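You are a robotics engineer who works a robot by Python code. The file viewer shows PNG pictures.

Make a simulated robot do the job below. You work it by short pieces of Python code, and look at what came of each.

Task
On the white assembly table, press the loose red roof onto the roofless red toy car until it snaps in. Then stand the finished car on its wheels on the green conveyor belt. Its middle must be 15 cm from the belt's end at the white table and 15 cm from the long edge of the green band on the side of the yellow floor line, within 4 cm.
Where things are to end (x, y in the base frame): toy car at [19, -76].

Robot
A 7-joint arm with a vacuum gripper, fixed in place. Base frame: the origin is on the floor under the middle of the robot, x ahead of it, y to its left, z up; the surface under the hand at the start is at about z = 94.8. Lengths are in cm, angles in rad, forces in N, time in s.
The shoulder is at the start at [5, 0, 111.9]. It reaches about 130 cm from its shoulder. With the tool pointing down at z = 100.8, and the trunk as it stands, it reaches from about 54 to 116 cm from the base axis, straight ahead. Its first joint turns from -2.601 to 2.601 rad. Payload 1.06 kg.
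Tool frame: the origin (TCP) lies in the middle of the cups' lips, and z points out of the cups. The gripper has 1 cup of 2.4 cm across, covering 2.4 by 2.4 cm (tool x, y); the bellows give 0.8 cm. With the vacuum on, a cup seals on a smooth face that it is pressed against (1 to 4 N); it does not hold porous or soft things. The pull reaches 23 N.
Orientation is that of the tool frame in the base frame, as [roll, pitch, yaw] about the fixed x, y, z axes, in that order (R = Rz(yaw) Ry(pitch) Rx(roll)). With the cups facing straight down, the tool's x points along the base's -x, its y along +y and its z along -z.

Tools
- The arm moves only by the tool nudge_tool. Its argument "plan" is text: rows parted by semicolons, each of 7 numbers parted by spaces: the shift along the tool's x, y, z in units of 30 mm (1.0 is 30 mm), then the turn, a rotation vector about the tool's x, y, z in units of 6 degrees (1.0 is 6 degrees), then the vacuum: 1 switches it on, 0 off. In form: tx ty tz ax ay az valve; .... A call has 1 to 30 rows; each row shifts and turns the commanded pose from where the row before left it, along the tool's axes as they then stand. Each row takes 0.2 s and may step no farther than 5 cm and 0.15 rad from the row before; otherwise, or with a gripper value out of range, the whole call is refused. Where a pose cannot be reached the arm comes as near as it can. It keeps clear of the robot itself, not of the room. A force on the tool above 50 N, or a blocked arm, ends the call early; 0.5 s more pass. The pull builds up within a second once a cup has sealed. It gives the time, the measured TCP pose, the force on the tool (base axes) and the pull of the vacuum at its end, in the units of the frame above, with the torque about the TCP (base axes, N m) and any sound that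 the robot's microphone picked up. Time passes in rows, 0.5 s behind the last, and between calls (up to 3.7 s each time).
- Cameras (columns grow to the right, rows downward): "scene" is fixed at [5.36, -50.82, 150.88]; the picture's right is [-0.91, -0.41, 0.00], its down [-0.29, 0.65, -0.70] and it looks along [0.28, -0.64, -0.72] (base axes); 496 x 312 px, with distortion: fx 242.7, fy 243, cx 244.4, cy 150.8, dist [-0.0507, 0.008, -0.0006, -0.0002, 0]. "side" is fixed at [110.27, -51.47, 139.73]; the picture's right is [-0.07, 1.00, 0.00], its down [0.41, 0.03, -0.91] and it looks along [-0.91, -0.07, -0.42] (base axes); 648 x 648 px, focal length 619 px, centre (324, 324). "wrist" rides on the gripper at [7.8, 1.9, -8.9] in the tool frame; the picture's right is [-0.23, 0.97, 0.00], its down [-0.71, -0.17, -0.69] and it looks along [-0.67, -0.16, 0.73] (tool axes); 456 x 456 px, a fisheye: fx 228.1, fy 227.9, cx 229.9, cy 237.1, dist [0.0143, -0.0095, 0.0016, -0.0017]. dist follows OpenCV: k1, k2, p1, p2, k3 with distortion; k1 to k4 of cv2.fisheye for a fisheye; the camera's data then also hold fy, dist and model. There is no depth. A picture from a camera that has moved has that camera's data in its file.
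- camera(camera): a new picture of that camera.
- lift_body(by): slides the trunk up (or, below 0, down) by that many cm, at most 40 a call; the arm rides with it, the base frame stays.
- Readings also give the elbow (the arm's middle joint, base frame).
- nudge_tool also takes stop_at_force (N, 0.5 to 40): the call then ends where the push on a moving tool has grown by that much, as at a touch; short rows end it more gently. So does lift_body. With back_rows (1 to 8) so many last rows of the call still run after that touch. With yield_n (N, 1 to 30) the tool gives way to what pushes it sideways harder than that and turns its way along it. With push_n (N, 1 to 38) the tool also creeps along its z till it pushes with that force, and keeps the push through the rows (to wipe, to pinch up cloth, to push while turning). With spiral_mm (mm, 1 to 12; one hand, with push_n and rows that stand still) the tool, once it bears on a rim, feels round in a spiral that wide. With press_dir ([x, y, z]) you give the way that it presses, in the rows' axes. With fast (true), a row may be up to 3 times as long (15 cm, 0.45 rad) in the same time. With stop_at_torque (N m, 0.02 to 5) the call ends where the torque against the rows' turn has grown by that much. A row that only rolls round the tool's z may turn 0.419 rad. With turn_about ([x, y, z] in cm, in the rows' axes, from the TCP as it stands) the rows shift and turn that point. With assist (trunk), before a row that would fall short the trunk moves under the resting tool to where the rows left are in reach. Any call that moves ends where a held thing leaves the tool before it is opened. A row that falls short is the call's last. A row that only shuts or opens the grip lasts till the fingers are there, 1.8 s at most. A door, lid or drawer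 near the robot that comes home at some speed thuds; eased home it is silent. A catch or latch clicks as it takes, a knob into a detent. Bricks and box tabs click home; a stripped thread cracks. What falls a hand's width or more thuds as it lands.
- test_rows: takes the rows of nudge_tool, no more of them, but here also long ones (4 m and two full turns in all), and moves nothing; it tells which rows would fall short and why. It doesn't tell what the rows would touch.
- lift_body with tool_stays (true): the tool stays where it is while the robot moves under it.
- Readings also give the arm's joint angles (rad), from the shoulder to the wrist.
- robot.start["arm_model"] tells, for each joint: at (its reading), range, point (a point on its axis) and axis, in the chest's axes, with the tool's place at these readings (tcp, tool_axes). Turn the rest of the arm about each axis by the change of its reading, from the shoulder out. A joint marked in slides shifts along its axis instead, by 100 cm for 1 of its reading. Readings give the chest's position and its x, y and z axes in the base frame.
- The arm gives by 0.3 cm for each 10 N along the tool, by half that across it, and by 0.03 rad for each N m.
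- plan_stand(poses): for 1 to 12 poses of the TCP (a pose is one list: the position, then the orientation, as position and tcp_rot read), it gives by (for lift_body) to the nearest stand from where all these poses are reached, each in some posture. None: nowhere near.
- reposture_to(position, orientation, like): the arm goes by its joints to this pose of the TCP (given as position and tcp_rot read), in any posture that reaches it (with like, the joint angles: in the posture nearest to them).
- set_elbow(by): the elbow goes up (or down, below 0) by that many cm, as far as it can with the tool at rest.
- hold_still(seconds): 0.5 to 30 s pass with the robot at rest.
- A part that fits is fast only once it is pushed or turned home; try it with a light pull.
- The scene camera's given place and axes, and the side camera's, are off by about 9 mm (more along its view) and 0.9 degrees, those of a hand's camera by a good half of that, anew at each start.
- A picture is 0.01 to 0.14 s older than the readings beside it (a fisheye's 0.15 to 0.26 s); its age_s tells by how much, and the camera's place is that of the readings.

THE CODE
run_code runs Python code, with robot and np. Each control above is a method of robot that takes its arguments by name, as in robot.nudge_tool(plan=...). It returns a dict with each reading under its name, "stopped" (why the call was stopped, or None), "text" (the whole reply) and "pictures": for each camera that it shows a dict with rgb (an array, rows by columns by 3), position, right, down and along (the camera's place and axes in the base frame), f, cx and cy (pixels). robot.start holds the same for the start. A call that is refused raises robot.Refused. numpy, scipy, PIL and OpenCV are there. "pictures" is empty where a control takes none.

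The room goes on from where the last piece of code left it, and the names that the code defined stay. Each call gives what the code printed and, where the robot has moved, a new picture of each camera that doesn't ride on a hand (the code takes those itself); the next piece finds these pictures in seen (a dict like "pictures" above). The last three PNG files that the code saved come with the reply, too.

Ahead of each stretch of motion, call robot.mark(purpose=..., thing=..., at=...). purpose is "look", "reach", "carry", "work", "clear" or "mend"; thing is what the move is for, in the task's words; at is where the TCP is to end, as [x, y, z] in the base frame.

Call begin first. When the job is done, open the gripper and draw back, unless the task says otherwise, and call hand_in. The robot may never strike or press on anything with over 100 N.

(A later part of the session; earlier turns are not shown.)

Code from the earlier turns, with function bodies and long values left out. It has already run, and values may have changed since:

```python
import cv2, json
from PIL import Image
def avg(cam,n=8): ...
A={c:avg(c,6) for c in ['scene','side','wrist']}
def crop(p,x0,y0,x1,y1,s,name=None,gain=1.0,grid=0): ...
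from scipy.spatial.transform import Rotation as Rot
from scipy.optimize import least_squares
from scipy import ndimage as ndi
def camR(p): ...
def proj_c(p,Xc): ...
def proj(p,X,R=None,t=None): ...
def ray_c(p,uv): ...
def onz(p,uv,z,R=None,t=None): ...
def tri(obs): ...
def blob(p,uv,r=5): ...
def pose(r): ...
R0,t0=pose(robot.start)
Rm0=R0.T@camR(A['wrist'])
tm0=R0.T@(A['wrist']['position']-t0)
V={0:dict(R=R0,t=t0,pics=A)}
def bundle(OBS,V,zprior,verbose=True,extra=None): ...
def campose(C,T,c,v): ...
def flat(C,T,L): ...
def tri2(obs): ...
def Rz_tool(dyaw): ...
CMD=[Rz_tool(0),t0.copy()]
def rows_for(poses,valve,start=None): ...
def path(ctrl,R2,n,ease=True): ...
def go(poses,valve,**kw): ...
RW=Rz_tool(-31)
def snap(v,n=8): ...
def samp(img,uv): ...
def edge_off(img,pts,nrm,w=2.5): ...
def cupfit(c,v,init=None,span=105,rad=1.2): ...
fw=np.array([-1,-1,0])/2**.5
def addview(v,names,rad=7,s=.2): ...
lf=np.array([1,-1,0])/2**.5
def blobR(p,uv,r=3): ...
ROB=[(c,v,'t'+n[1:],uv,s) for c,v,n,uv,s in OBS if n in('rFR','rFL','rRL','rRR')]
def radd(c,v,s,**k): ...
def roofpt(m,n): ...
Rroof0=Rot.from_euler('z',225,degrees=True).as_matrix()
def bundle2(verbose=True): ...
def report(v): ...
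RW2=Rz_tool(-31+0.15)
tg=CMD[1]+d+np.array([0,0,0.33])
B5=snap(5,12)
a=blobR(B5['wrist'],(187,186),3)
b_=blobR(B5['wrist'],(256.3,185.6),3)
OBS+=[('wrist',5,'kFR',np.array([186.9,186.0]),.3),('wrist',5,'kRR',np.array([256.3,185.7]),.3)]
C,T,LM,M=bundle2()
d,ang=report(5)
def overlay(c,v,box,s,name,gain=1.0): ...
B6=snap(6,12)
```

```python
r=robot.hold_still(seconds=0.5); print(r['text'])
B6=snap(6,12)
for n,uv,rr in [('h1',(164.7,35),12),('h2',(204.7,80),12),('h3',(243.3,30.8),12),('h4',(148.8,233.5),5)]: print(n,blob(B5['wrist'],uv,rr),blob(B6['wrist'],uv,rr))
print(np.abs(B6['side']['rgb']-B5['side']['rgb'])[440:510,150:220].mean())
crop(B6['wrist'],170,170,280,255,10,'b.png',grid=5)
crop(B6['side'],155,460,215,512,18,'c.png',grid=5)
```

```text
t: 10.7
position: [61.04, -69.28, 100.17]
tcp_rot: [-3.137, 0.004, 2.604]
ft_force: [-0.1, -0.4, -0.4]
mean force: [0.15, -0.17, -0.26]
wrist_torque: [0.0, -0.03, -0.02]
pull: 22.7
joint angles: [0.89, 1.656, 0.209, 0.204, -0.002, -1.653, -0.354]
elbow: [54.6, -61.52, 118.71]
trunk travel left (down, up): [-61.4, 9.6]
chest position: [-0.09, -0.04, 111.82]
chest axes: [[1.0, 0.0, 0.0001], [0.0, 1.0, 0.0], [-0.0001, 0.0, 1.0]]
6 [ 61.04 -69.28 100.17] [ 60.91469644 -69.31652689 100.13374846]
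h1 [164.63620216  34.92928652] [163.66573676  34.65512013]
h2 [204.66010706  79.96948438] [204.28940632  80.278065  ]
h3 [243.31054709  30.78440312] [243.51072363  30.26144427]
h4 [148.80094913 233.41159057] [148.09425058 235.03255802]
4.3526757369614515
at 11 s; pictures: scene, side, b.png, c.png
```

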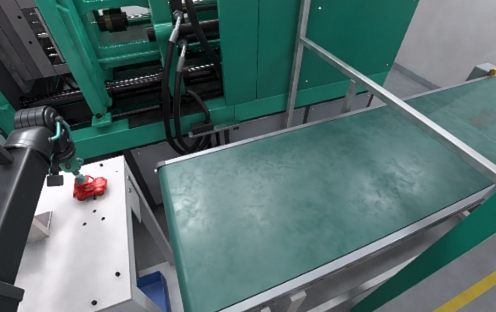

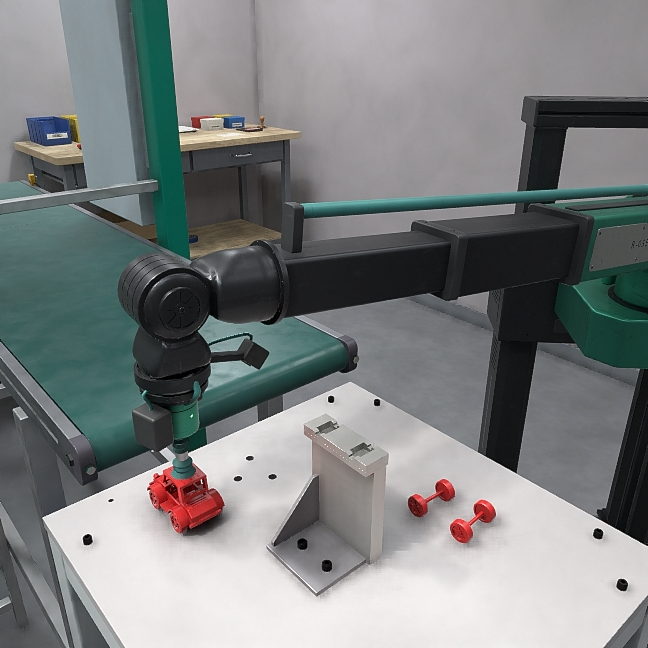

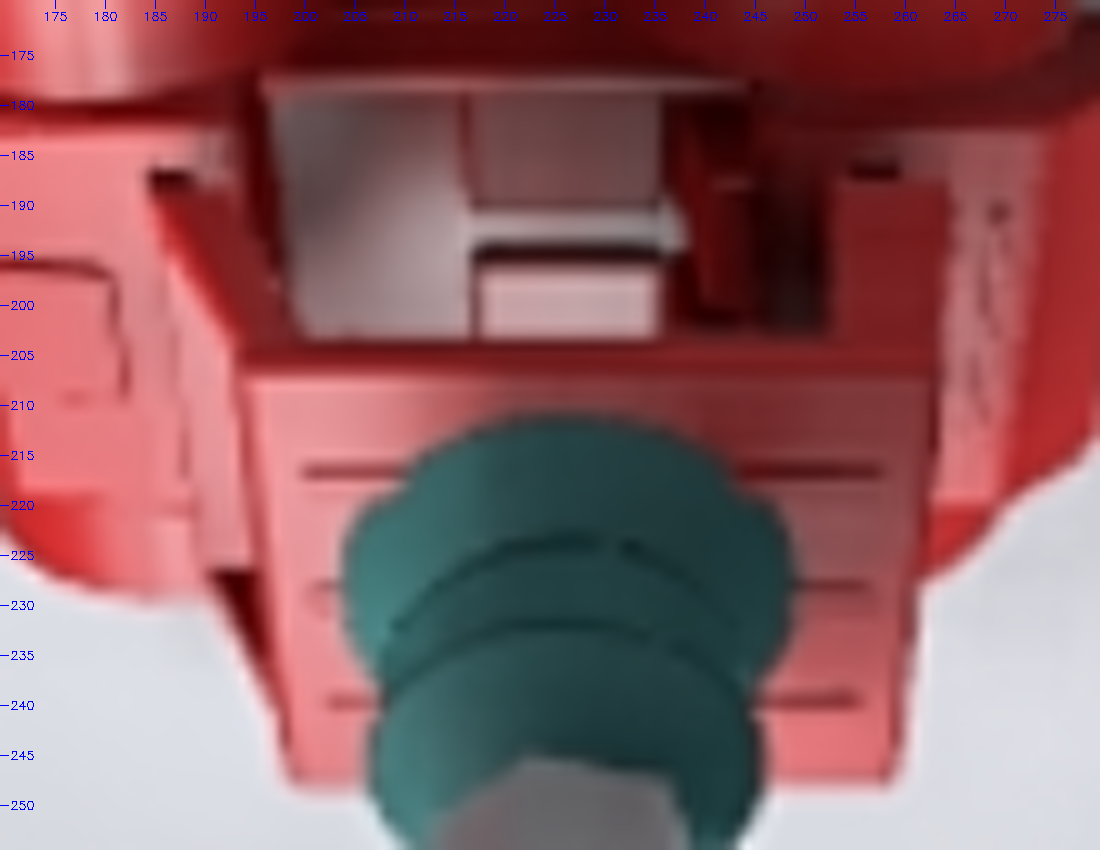

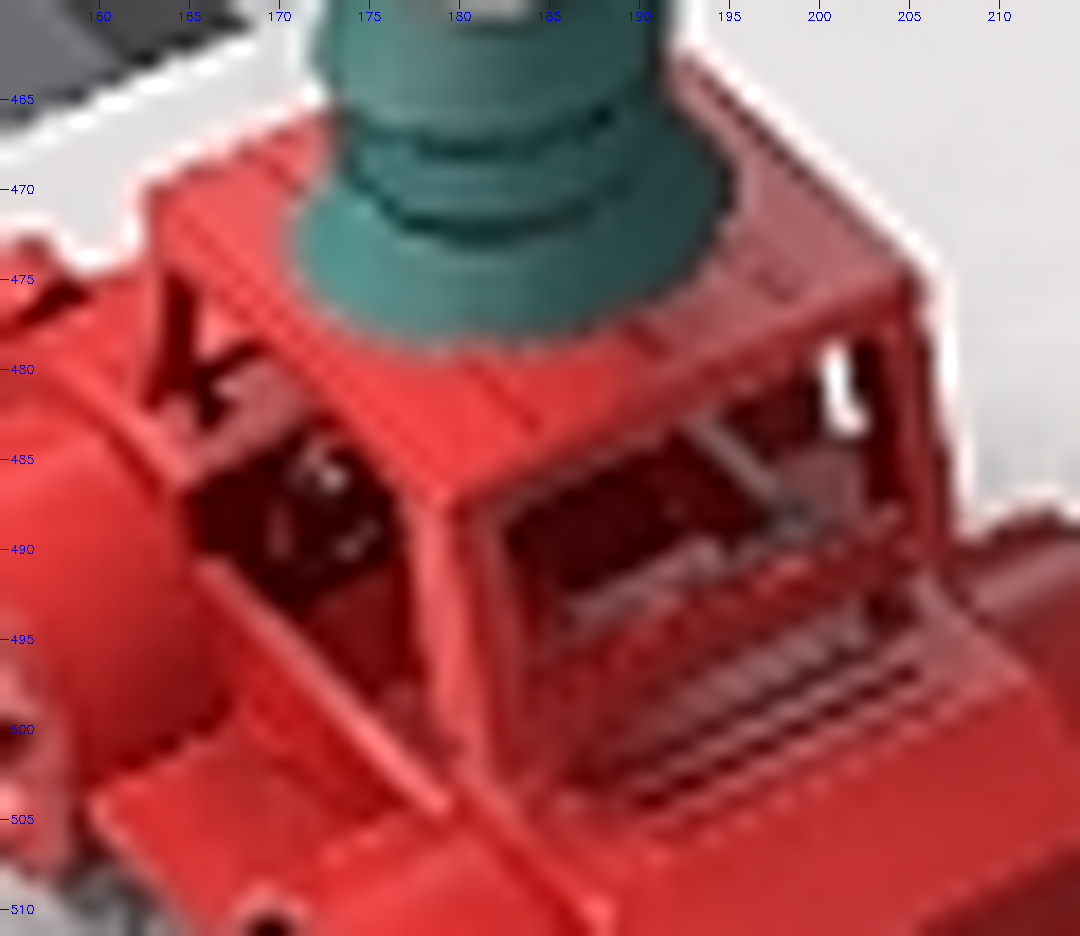

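```python
import inspect
for v in (1,2,4,5): V[10+v]=dict(V[v],loose=True)
OBS=[(c,v+10 if (c=='wrist' and v in(1,2,4,5)) else v,n,uv,s) for c,v,n,uv,s in OBS]
ROB=[(c,v+10 if (c=='wrist' and v in(1,2,4,5)) else v,n,uv,s) for c,v,n,uv,s in ROB if not(c=='side' and v==5)]
ROB=[(c,v,n,uv,.8 if (v==14 and n in('tRL','tFL')) else s) for c,v,n,uv,s in ROB]
for n,uv,rr in [('h1',(163.7,35),12),('h2',(204.7,80),12),('h3',(243.3,30.8),12),('h4',(148.1,235),5)]: OBS.append(('wrist',6,n,blob(B6['wrist'],uv,rr),.2))
OBS+=[('wrist',6,'kFR',np.array([186.3,188.0]),.5),('wrist',6,'kRR',np.array([256.8,187.5]),.5)]
radd('side',6,.6,tFL=(162.0,470.2),tRL=(179.3,487.7),tRR=(205.6,474.8),b3R=(207.8,490.7))
radd('wrist',6,.5,tFR=(192.8,206.8),tRR=(263.8,206.8),tRL=(259.5,248.4),tFL=(198,248.4),b1R=(192,188.4),b2R=(252.6,187.8),b3R=(264.6,187.8))
def bundle2(verbose=True):
    names=sorted({o[2] for o in OBS if o[2]!='TCP'}); vs=sorted({o[1] for o in OBS+ROB}); o=18+6*len(vs); o2=o+3*len(names)
    def unpack(x):
        C={}
        for i,c in enumerate(['side','scene']): C[c]=(Rot.from_rotvec(x[6*i:6*i+3]).as_matrix()@camR(A[c]),A[c]['position']+x[6*i+3:6*i+6])
        C['mount']=(Rot.from_rotvec(x[12:15]).as_matrix()@Rm0,tm0+x[15:18])
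        T={v:(Rot.from_rotvec(x[18+6*i:21+6*i]).as_matrix()@V[v]['R'],V[v]['t']+x[21+6*i:24+6*i]) for i,v in enumerate(vs)}
        L={n:x[o+3*i:o+3*i+3] for i,n in enumerate(names)}
        y=x[o2:]; M=dict(m=y[:9],table=(Rot.from_euler('z',y[9]).as_matrix()@Rroof0,y[10:13]),hand=(RW.T@Rot.from_rotvec(y[13:16]).as_matrix()@Rroof0,y[16:19]))
        return C,T,L,M
    def res(x,show=False):
        C,T,L,M=unpack(x); r=[]; CP={}
        for k,(c,v,n,uv,s) in enumerate(OBS+ROB):
            if (c,v) not in CP: CP[c,v]=campose(C,T,c,v)
            if k<len(OBS): X=T[v][1] if n=='TCP' else L[n]
            elif v in(0,1,2,11,12): X=M['table'][0]@roofpt(M['m'],n)+M['table'][1]
            else: X=T[v][0]@(M['hand'][0]@roofpt(M['m'],n)+M['hand'][1])+T[v][1]
            e=proj(A[c],X,*CP[c,v])[0]-uv; r.append(e/s)
            if show and np.abs(e/s).max()>1.5: print('  ',c,v,n,np.round(e,2))
        r+=[x[0:3]/.012,x[3:6]/.7,x[6:9]/.012,x[9:12]/.7,x[12:15]/.007,x[15:18]/.4]
        for i,v in enumerate(vs):
            lo=V[v].get('loose'); r+=[x[18+6*i:21+6*i]/(.003 if lo else .0015),x[21+6*i:24+6*i]/(.2 if lo else .04)]
        r+=[flat(C,T,L),[(L['h1'][2]-94.8)/.1,(M['table'][1][2]-M['m'][8]-L['h1'][2])/.03],x[o2+13:o2+15]/.01,[(L['k'+n][2]-L['kFL'][2])/.02 for n in('FR','RL','RR')]]
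        return np.concatenate(r)
    x0=np.r_[np.zeros(o),np.concatenate([LM[n] for n in names]),1.77,1.49,1.9,2.45,2,-1.4,-2,-1.8,2.2,0,49.78,-47.6,97,np.zeros(6)]
    s=least_squares(res,x0,x_scale='jac'); s=least_squares(res,s.x,x_scale='jac',loss='soft_l1',f_scale=2)
    res(s.x,verbose); print('cost',s.cost,len(s.fun)-len(x0)); print(np.round(s.x[:18].reshape(3,6),4)); print(np.round(s.x[o2:],3))
    return unpack(s.x)
np.set_printoptions(suppress=True,linewidth=160)
C,T,LM,M=bundle2(); d,ang=report(6)
for v in T: print(v,np.round(T[v][1]-V[v]['t'],3),np.round(Rot.from_matrix(T[v][0]@V[v]['R'].T).as_rotvec(),4), np.round(T[v][1]-V[v].get('cmd',(0,t0))[1],3))
overlay('side',6,(155,460,215,512),18,'a.png',1.2); overlay('wrist',6,(170,170,280,255),10,'b.png',1.2); overlay('scene',6,(66,166,116,210),18,'c.png')
```

```text
side 0 b1 [0.52 0.1 ]
   wrist 0 b5 [-0.52 -0.33]
   scene 0 TCP [0.05 0.67]
   wrist 0 tFR [-0.04 -1.03]
   wrist 0 tFL [-1.12  0.81]
cost 53.21333952194642 240
[[ 0.0023 -0.0013  0.0057  0.5973  0.4412  0.5093]
 [-0.012  -0.0054 -0.     -0.2464 -0.3115 -0.3027]
 [-0.0024  0.0039  0.0018  0.0421  0.0664 -0.4009]]
[  1.784   1.497   1.803   2.498   2.055  -1.345  -2.033  -1.855   2.148   0.008  49.758 -47.66   97.048   0.      0.002   0.005  -0.043   0.107  -0.115]
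holes [[60.02, -71.65, 97.86], [58.52, -70.16, 97.86], [62.92, -68.67, 97.86], [61.45, -67.21, 97.84]]
hole-pin [[-0.25  -0.035 -0.237]
 [-0.243 -0.034 -0.227]
 [-0.273 -0.033 -0.218]
 [-0.24  -0.055 -0.223]]
shift [-0.25147014 -0.03912238 -0.22637355] fw 0.2054799418259862 lf -0.1501525457244439 yaw -0.027980959455295405 true tcp [ 61.05206431 -69.27786144 100.11361956] read [ 61.04 -69.28 100.17] cmd [ 60.91469644 -69.31652689 100.13374846]
0 [0.068 0.03  0.004] [ 0.0002 -0.0007  0.0007] [0.068 0.03  0.004]
1 [-0.004 -0.004 -0.055] [0. 0. 0.] [-0.034  0.006 -0.085]
2 [-0.014  0.005 -0.006] [0. 0. 0.] [-0.04   0.163 -0.036]
4 [-0.026 -0.044  0.079] [ 0.      0.0001 -0.    ] [0.067 0.003 0.159]
6 [ 0.012  0.002 -0.056] [ 0.0004  0.0003 -0.0006] [ 0.137  0.039 -0.02 ]
11 [-0.133  0.019  0.21 ] [-0.0004  0.0006  0.0012] [-0.163  0.029  0.18 ]
12 [-0.213  0.068  0.223] [-0.0011  0.0006 -0.0007] [-0.24   0.226  0.193]
14 [-0.314  0.087  0.107] [ 0.0005  0.0002 -0.0001] [-0.221  0.134  0.187]
15 [0.003 0.005 0.207] [ 0.0009  0.0005 -0.001 ] [0.138 0.032 0.203]
at 11 s; pictures: a.png, b.png, c.png
```

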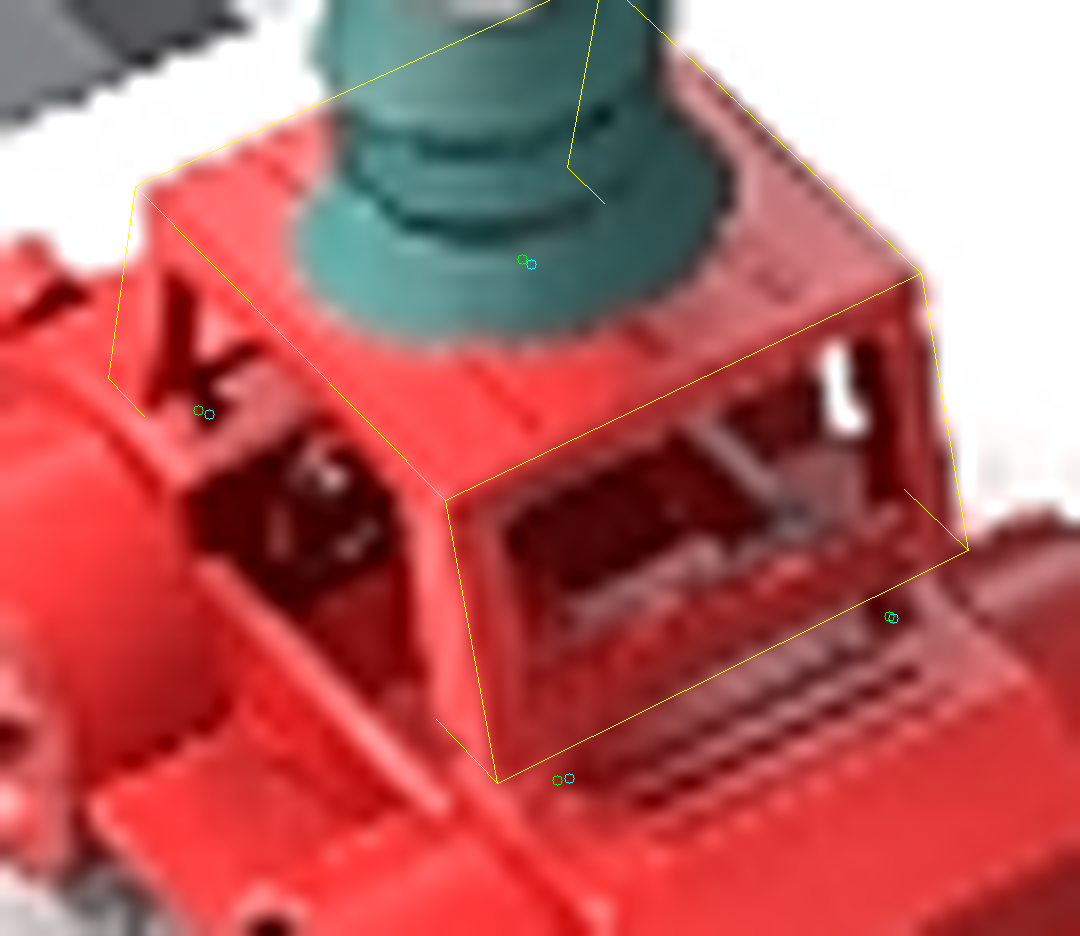

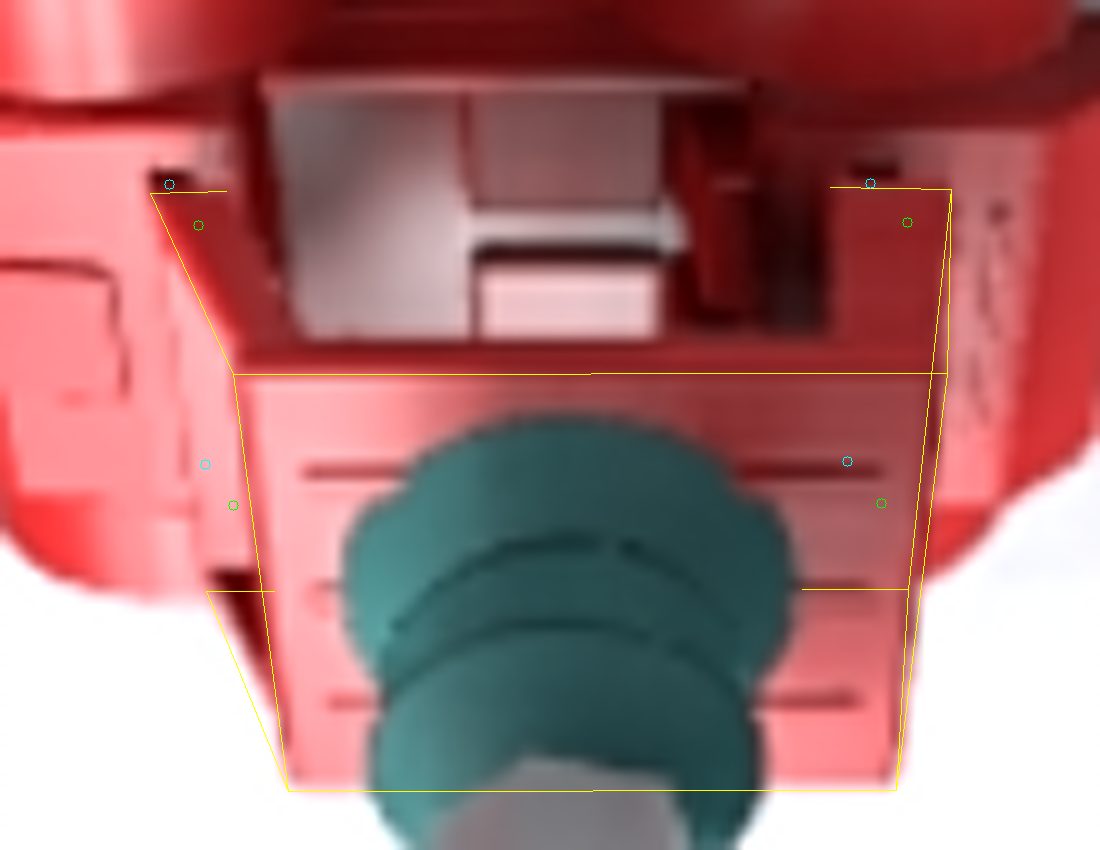

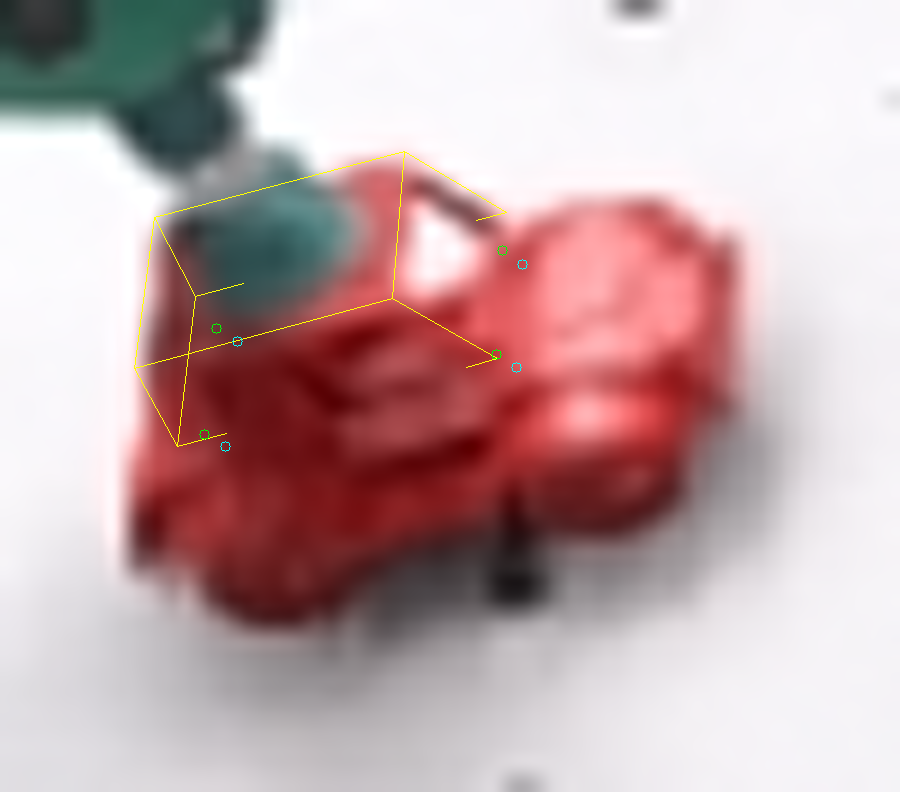

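```python
tg=CMD[1]+np.array([d[0],d[1],-0.08])
robot.mark(purpose='carry',thing='loose red roof',at=[60.8,-69.32,100.03])
r=go([(RW2,(CMD[1]+tg)/2),(RW2,tg),(RW2,tg)],1)
B7=snap(7,12)
addview(7,['h1','h2','h3'],12,.2); addview(7,['h4'],5,.2)
C,T,LM,M=bundle2(); d,ang=report(7)
overlay('side',7,(155,460,215,512),18,'a.png',1.2); overlay('wrist',7,(170,170,280,255),10,'b.png',1.2)
```

```text
t: 11.4
position: [60.78, -69.21, 100.17]
tcp_rot: [-3.137, 0.004, 2.604]
ft_force: [-0.4, -0.7, 0.0]
wrist_torque: [0.0, -0.01, 0.03]
pull: 22.6
joint angles: [0.892, 1.656, 0.209, 0.202, -0.002, -1.653, -0.354]
elbow: [54.61, -61.38, 118.7]
joints allow a turn about the tool's z of: [3.316, -2.618]
trunk travel left (down, up): [-61.4, 9.6]
chest position: [-0.09, -0.04, 111.82]
chest axes: [[1.0, 0.0, 0.0], [0.0, 1.0, 0.0], [0.0, 0.0, 1.0]]
7 [ 60.78 -69.21 100.17] [ 60.6632263  -69.35564927 100.05374846]
h1 [166.5  37.9] [-1.69 -1.18]
h2 [206.9  83.8] [-1.54 -1.25]
h3 [246.1  34.1] [-1.47 -1.51]
h4 [150.3 236.4] [-1.2  -0.33]
   side 0 b1 [0.51 0.11]
   wrist 0 b5 [-0.52 -0.32]
   scene 0 TCP [0.07 0.67]
   wrist 0 tFR [-0.03 -1.04]
   wrist 0 tFL [-1.11  0.79]
cost 55.96722554698454 248
[[ 0.0022 -0.0011  0.0048  0.5568  0.383   0.4772]
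 [-0.012  -0.0051 -0.0007 -0.2166 -0.2892 -0.3082]
 [-0.0026  0.004   0.0027  0.0259  0.0712 -0.3833]]
[  1.782   1.495   1.801   2.495   2.053  -1.343  -2.031  -1.855   2.145   0.007  49.756 -47.667  97.055   0.      0.002   0.004  -0.046   0.109  -0.108]
holes [[59.99, -71.65, 97.86], [58.49, -70.16, 97.87], [62.89, -68.68, 97.86], [61.42, -67.21, 97.85]]
hole-pin [[-0.093 -0.101 -0.262]
 [-0.084 -0.1   -0.251]
 [-0.116 -0.101 -0.245]
 [-0.083 -0.124 -0.249]]
shift [-0.09397062 -0.10632255 -0.25158783] fw 0.14162866283072847 lf 0.008734132094924517 yaw -0.044363805885032956 true tcp [ 60.86065569 -69.21114832 100.1481699 ] read [ 60.78 -69.21 100.17] cmd [ 60.6632263  -69.35564927 100.05374846]
at 11 s; pictures: scene, side, a.png, b.png
```

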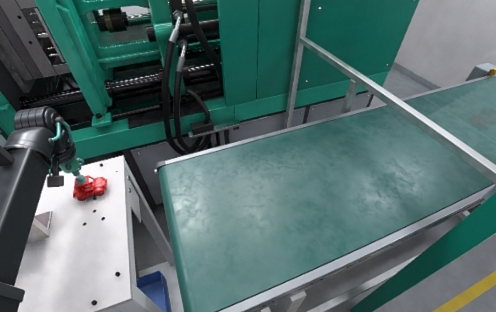

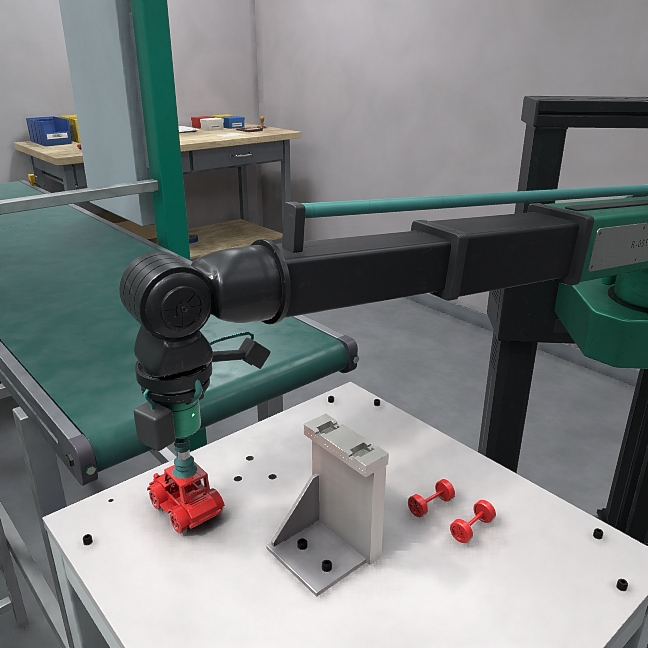

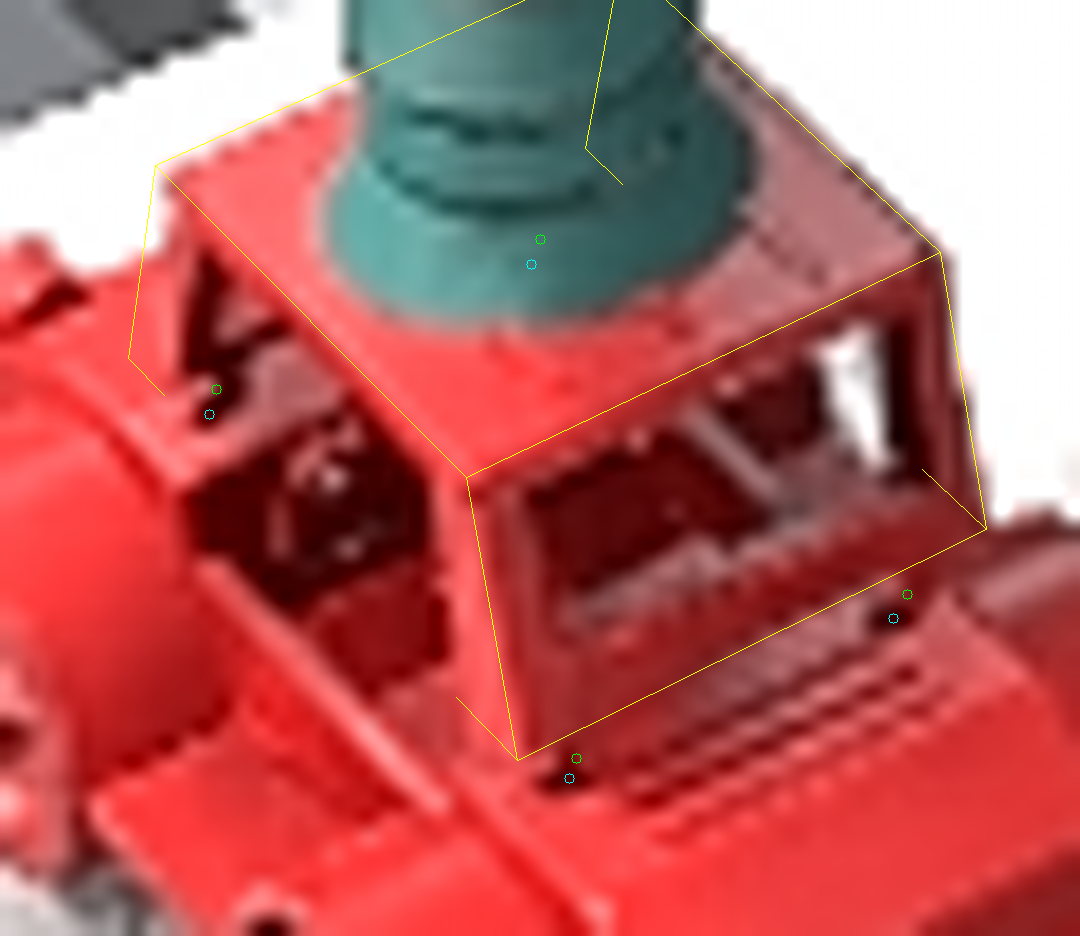

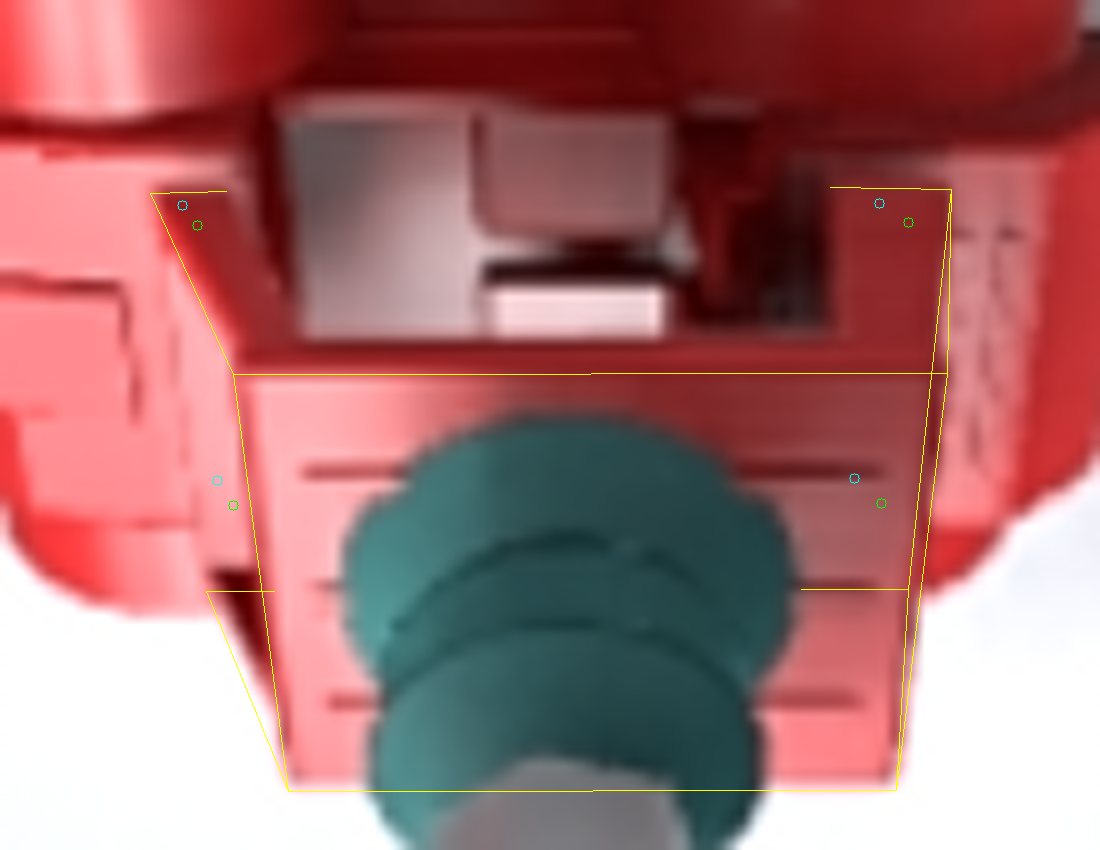

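```python
tg=CMD[1]+0.135*fw+0.02*lf+np.array([0,0,-0.12])
robot.mark(purpose='carry',thing='loose red roof',at=[60.77,-69.32,100.0])
r=go([(RW2,tg),(RW2,tg),(RW2,tg)],1)
B8=snap(8,12)
addview(8,['h1','h2','h3'],12,.2); addview(8,['h4'],5,.2)
C,T,LM,M=bundle2(); d,ang=report(8)
overlay('side',8,(155,460,215,512),18,'a.png',1.2); overlay('wrist',8,(170,170,280,255),10,'b.png',1.2)
```

```text
t: 12.1
position: [60.7, -69.33, 100.03]
tcp_rot: [-3.139, 0.004, 2.604]
ft_force: [-0.5, -0.1, 0.3]
mean force: [0.39, -0.09, 0.7]
wrist_torque: [0.03, 0.02, 0.02]
pull: 23.1
joint angles: [0.894, 1.655, 0.209, 0.202, -0.002, -1.651, -0.358]
elbow: [54.82, -61.7, 118.56]
joints allow a turn about the tool's z of: [3.316, -2.618]
trunk travel left (down, up): [-61.4, 9.6]
chest position: [-0.09, -0.03, 111.82]
chest axes: [[1.0, 0.0, 0.0001], [0.0, 1.0, -0.0001], [-0.0001, 0.0001, 1.0]]
8 [ 60.7  -69.33 100.03] [ 60.58190902 -69.46525082  99.93374846]
h1 [167.6  36.6] [ 0.96 -0.49]
h2 [208.4  83.1] [ 1.01 -0.1 ]
h3 [248.2  33.1] [ 0.98 -0.16]
h4 [150.7 237.3] [0.48 0.15]
   side 0 b1 [0.5  0.11]
   wrist 0 b5 [-0.52 -0.33]
   scene 0 TCP [0.06 0.65]
   wrist 0 tFR [-0.03 -1.04]
   wrist 0 tFL [-1.1   0.79]
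cost 57.26880937862356 256
[[ 0.0023 -0.0012  0.0053  0.5567  0.4112  0.479 ]
 [-0.012  -0.0054 -0.0003 -0.2173 -0.3077 -0.3287]
 [-0.0026  0.0039  0.0022  0.0236  0.0639 -0.3772]]
[  1.782   1.495   1.801   2.495   2.053  -1.343  -2.031  -1.856   2.145   0.008  49.758 -47.666  97.057   0.      0.002   0.005  -0.05    0.108  -0.104]
holes [[60.01, -71.64, 97.87], [58.5, -70.15, 97.87], [62.91, -68.67, 97.86], [61.43, -67.2, 97.85]]
hole-pin [[ 0.097  0.061 -0.119]
 [ 0.106  0.062 -0.11 ]
 [ 0.074  0.059 -0.108]
 [ 0.109  0.037 -0.114]]
shift [ 0.09643301  0.05476056 -0.11272342] fw -0.10690999806030992 lf 0.02946687251364023 yaw -0.0736989643357533 true tcp [ 60.68012298 -69.36459641 100.01590866] read [ 60.7  -69.33 100.03] cmd [ 60.58190902 -69.46525082  99.93374846]
at 12 s; pictures: scene, side, a.png, b.png
```

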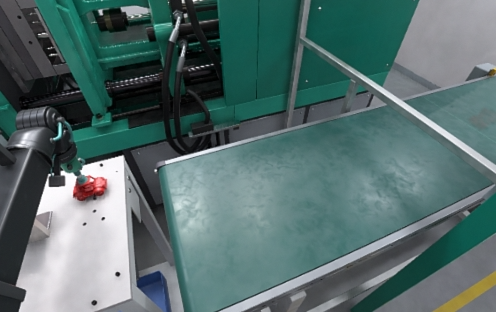

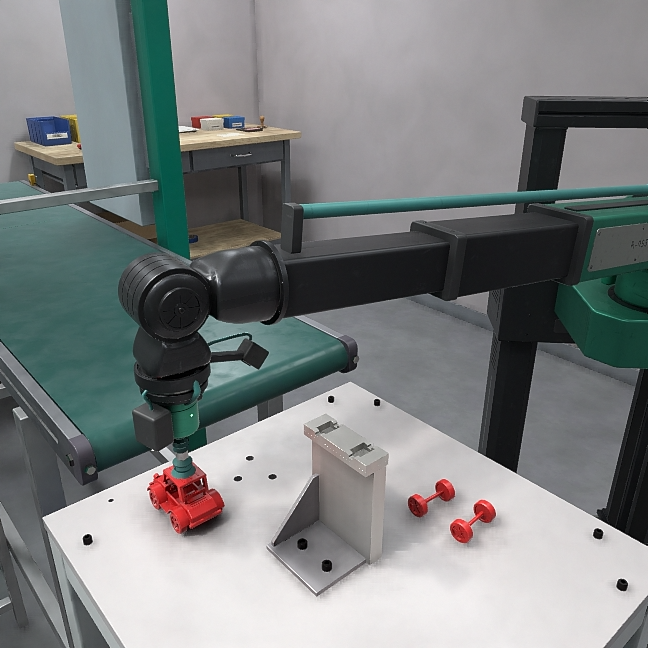

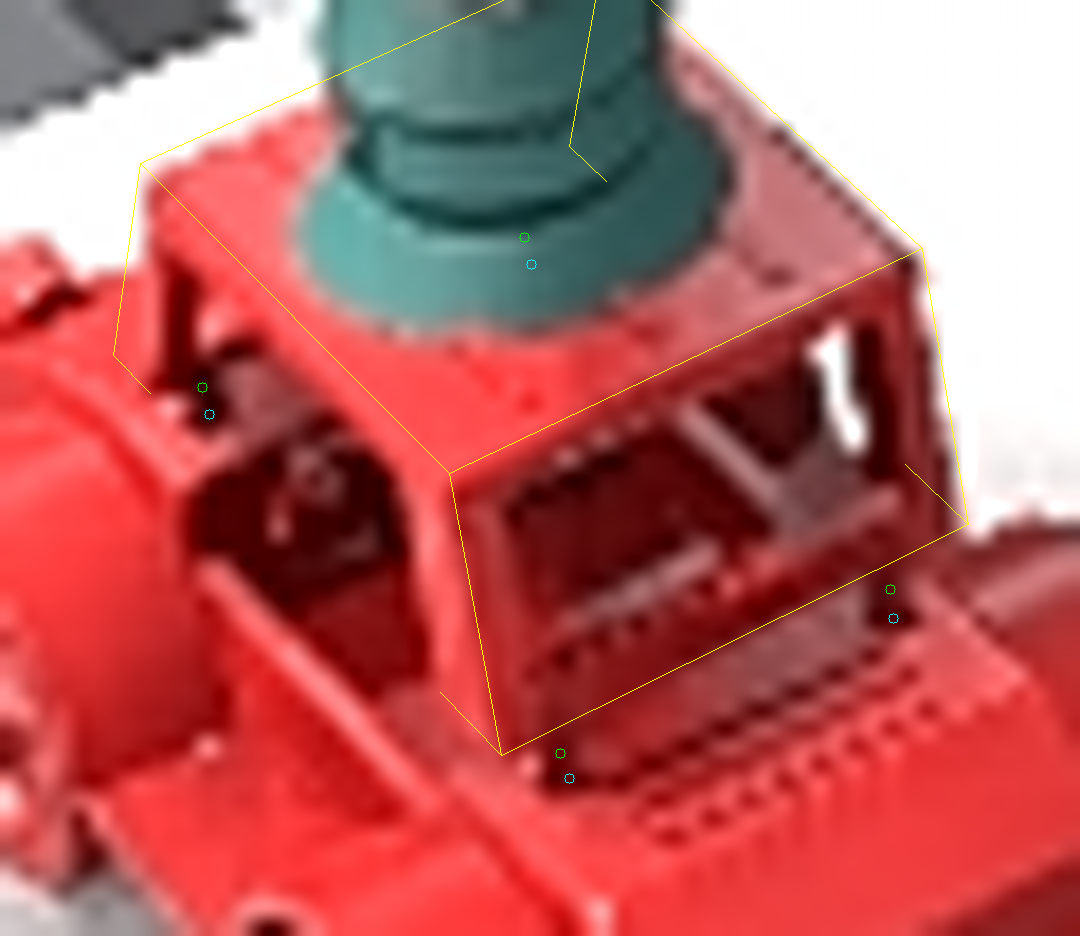

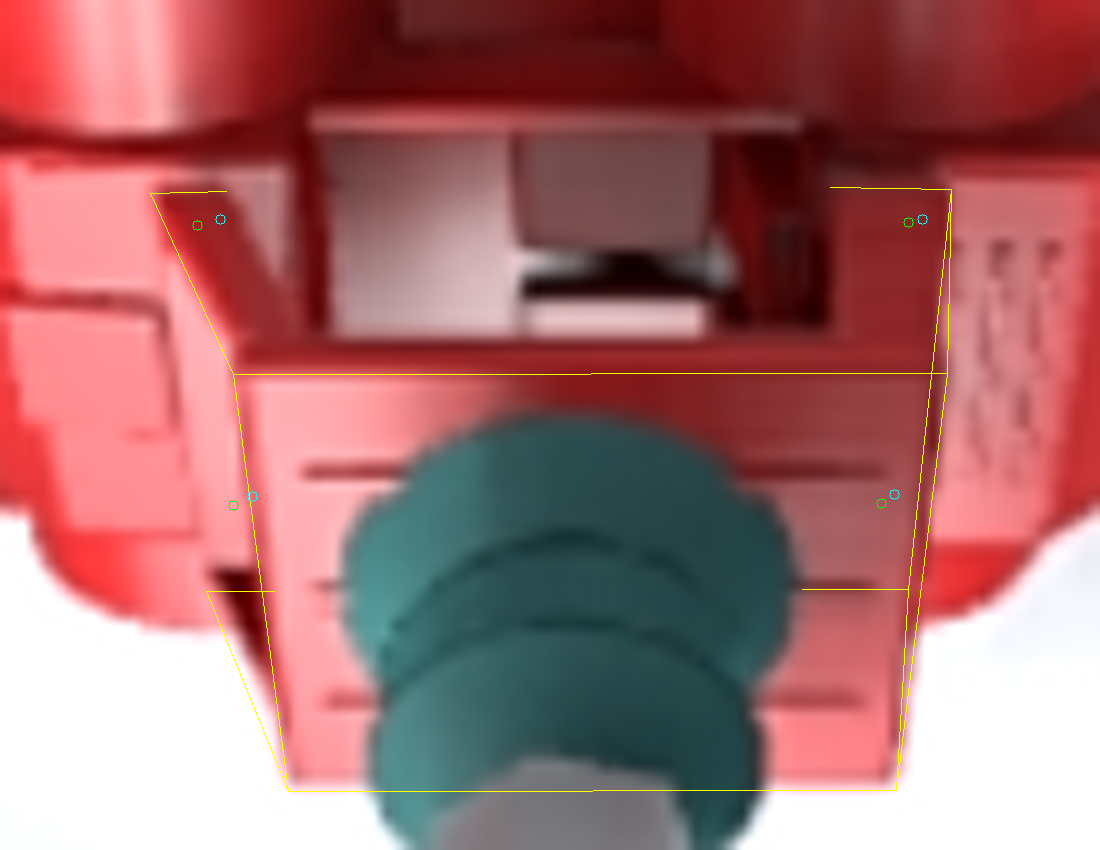

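```python
def shift(p,q,box):
    x0,y0,x1,y1=box; yy,xx=np.mgrid[y0:y1,x0:x1]; uv=np.c_[xx.ravel(),yy.ravel()].astype(float)
    a=ndi.gaussian_filter(p['rgb'],(.7,.7,0))[y0:y1,x0:x1].reshape(-1,3); b=ndi.gaussian_filter(q['rgb'],(.7,.7,0))[max(y0-15,0):y1+15,max(x0-15,0):x1+15]
    o=np.array([max(x0-15,0),max(y0-15,0)])
    s=least_squares(lambda x:(samp(b,uv-o+x[:2])*x[2]+x[3]-a).ravel(),[0.01,0.01,1,0],loss='soft_l1',f_scale=8,diff_step=None); return np.round(s.x[:2],2)
for nm,q in [('6',B6),('7',B7),('8',B8)]:
    print(nm,[shift(A['side'],q['side'],b_) for b_ in [(144,484,160,512),(166,512,186,536),(186,512,226,530),(212,486,228,510)]])
print('roof side 6->7,8',shift(B6['side'],B7['side'],(172,452,194,478)),shift(B6['side'],B8['side'],(172,452,194,478)))
print('pred',[proj(A['side'],T[v][1],*C['side'])-proj(A['side'],T[6][1],*C['side']) for v in(7,8)])
Image.fromarray(np.hstack([crop(B7['side'],140,452,230,540,8),crop(B8['side'],140,452,230,540,8)])).save('a.png')
```

```text
6 [array([ 0.03, -0.03]), array([-0.  , -0.07]), array([-0.  , -0.04]), array([-0.03, -0.09])]
7 [array([ 0.03, -0.03]), array([-0.  , -0.07]), array([ 0.01, -0.03]), array([ 0.02, -0.03])]
8 [array([0.08, 0.17]), array([-0.06,  0.17]), array([0.04, 0.17]), array([0.06, 0.31])]
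roof side 6->7,8 [ 1.53 -1.  ] [ 0.05 -0.52]
pred [array([[ 1.05145429, -1.09932051]]), array([[ 0.11896288, -1.26415034]])]
at 12 s; pictures: a.png
```

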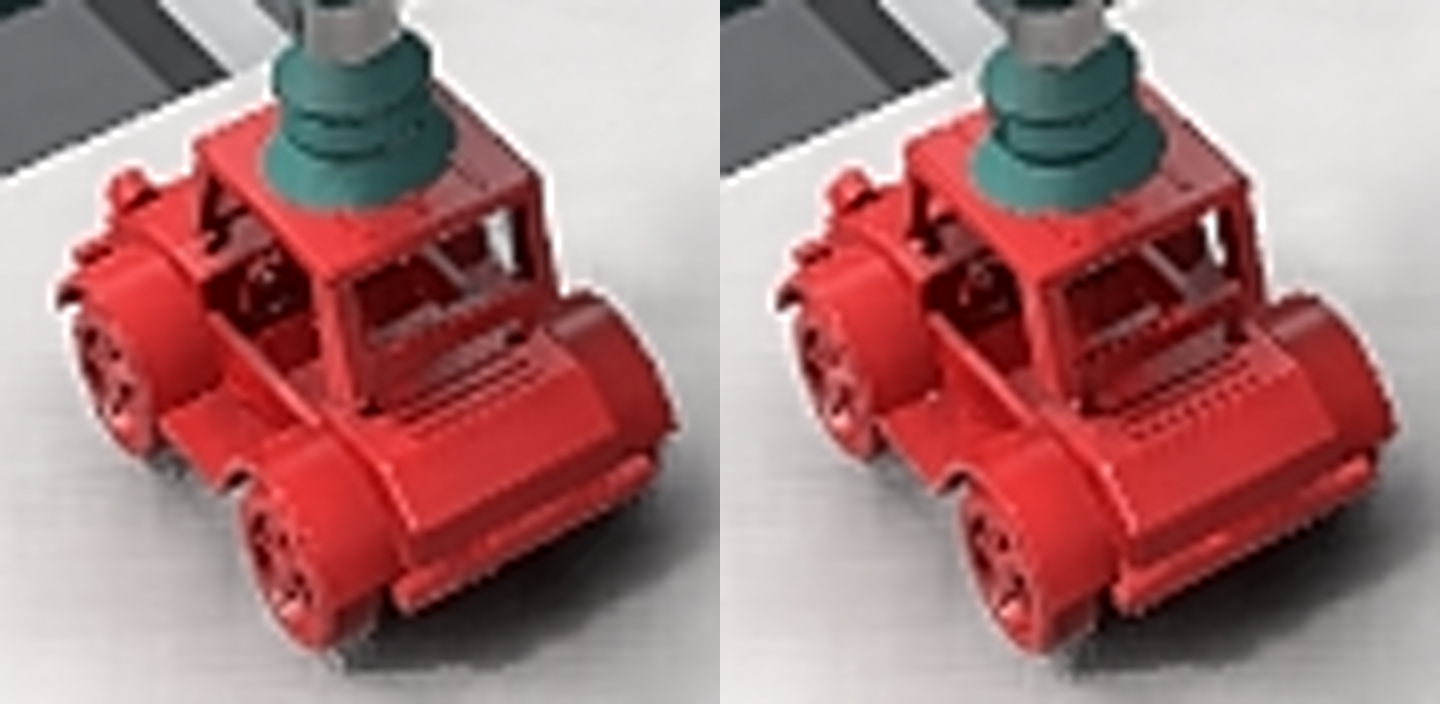

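```python
tg=CMD[1]-0.04*fw
robot.mark(purpose='work',thing='loose red roof',at=[60.75,-69.32,99.3])
r=go([(RW2,tg)]*7,1,push_n=15)
B9=snap(9,12)
crop(B9['side'],140,452,230,540,12,'a.png',grid=5); crop(B9['wrist'],140,140,310,270,7,'b.png',grid=10)
```

```text
t: 13.7
position: [60.63, -69.32, 99.53]
tcp_rot: [-3.137, 0.005, 2.604]
ft_force: [0.4, -2.3, 12.2]
mean force: [1.25, -1.0, 10.95]
wrist_torque: [0.04, 0.02, 0.0]
pull: 23.2
joint angles: [0.894, 1.648, 0.209, 0.202, 0.0, -1.642, -0.358]
elbow: [54.43, -61.55, 117.92]
joints allow a turn about the tool's z of: [3.316, -2.618]
trunk travel left (down, up): [-61.4, 9.6]
chest position: [-0.08, 0.05, 111.78]
chest axes: [[1.0, 0.0, 0.0007], [0.0, 1.0, -0.0008], [-0.0007, 0.0008, 1.0]]
heard: snap
9 [ 60.63 -69.32  99.53] [ 60.61019329 -69.43696655  99.93374846]
at 14 s; pictures: scene, side, a.png, b.png
```

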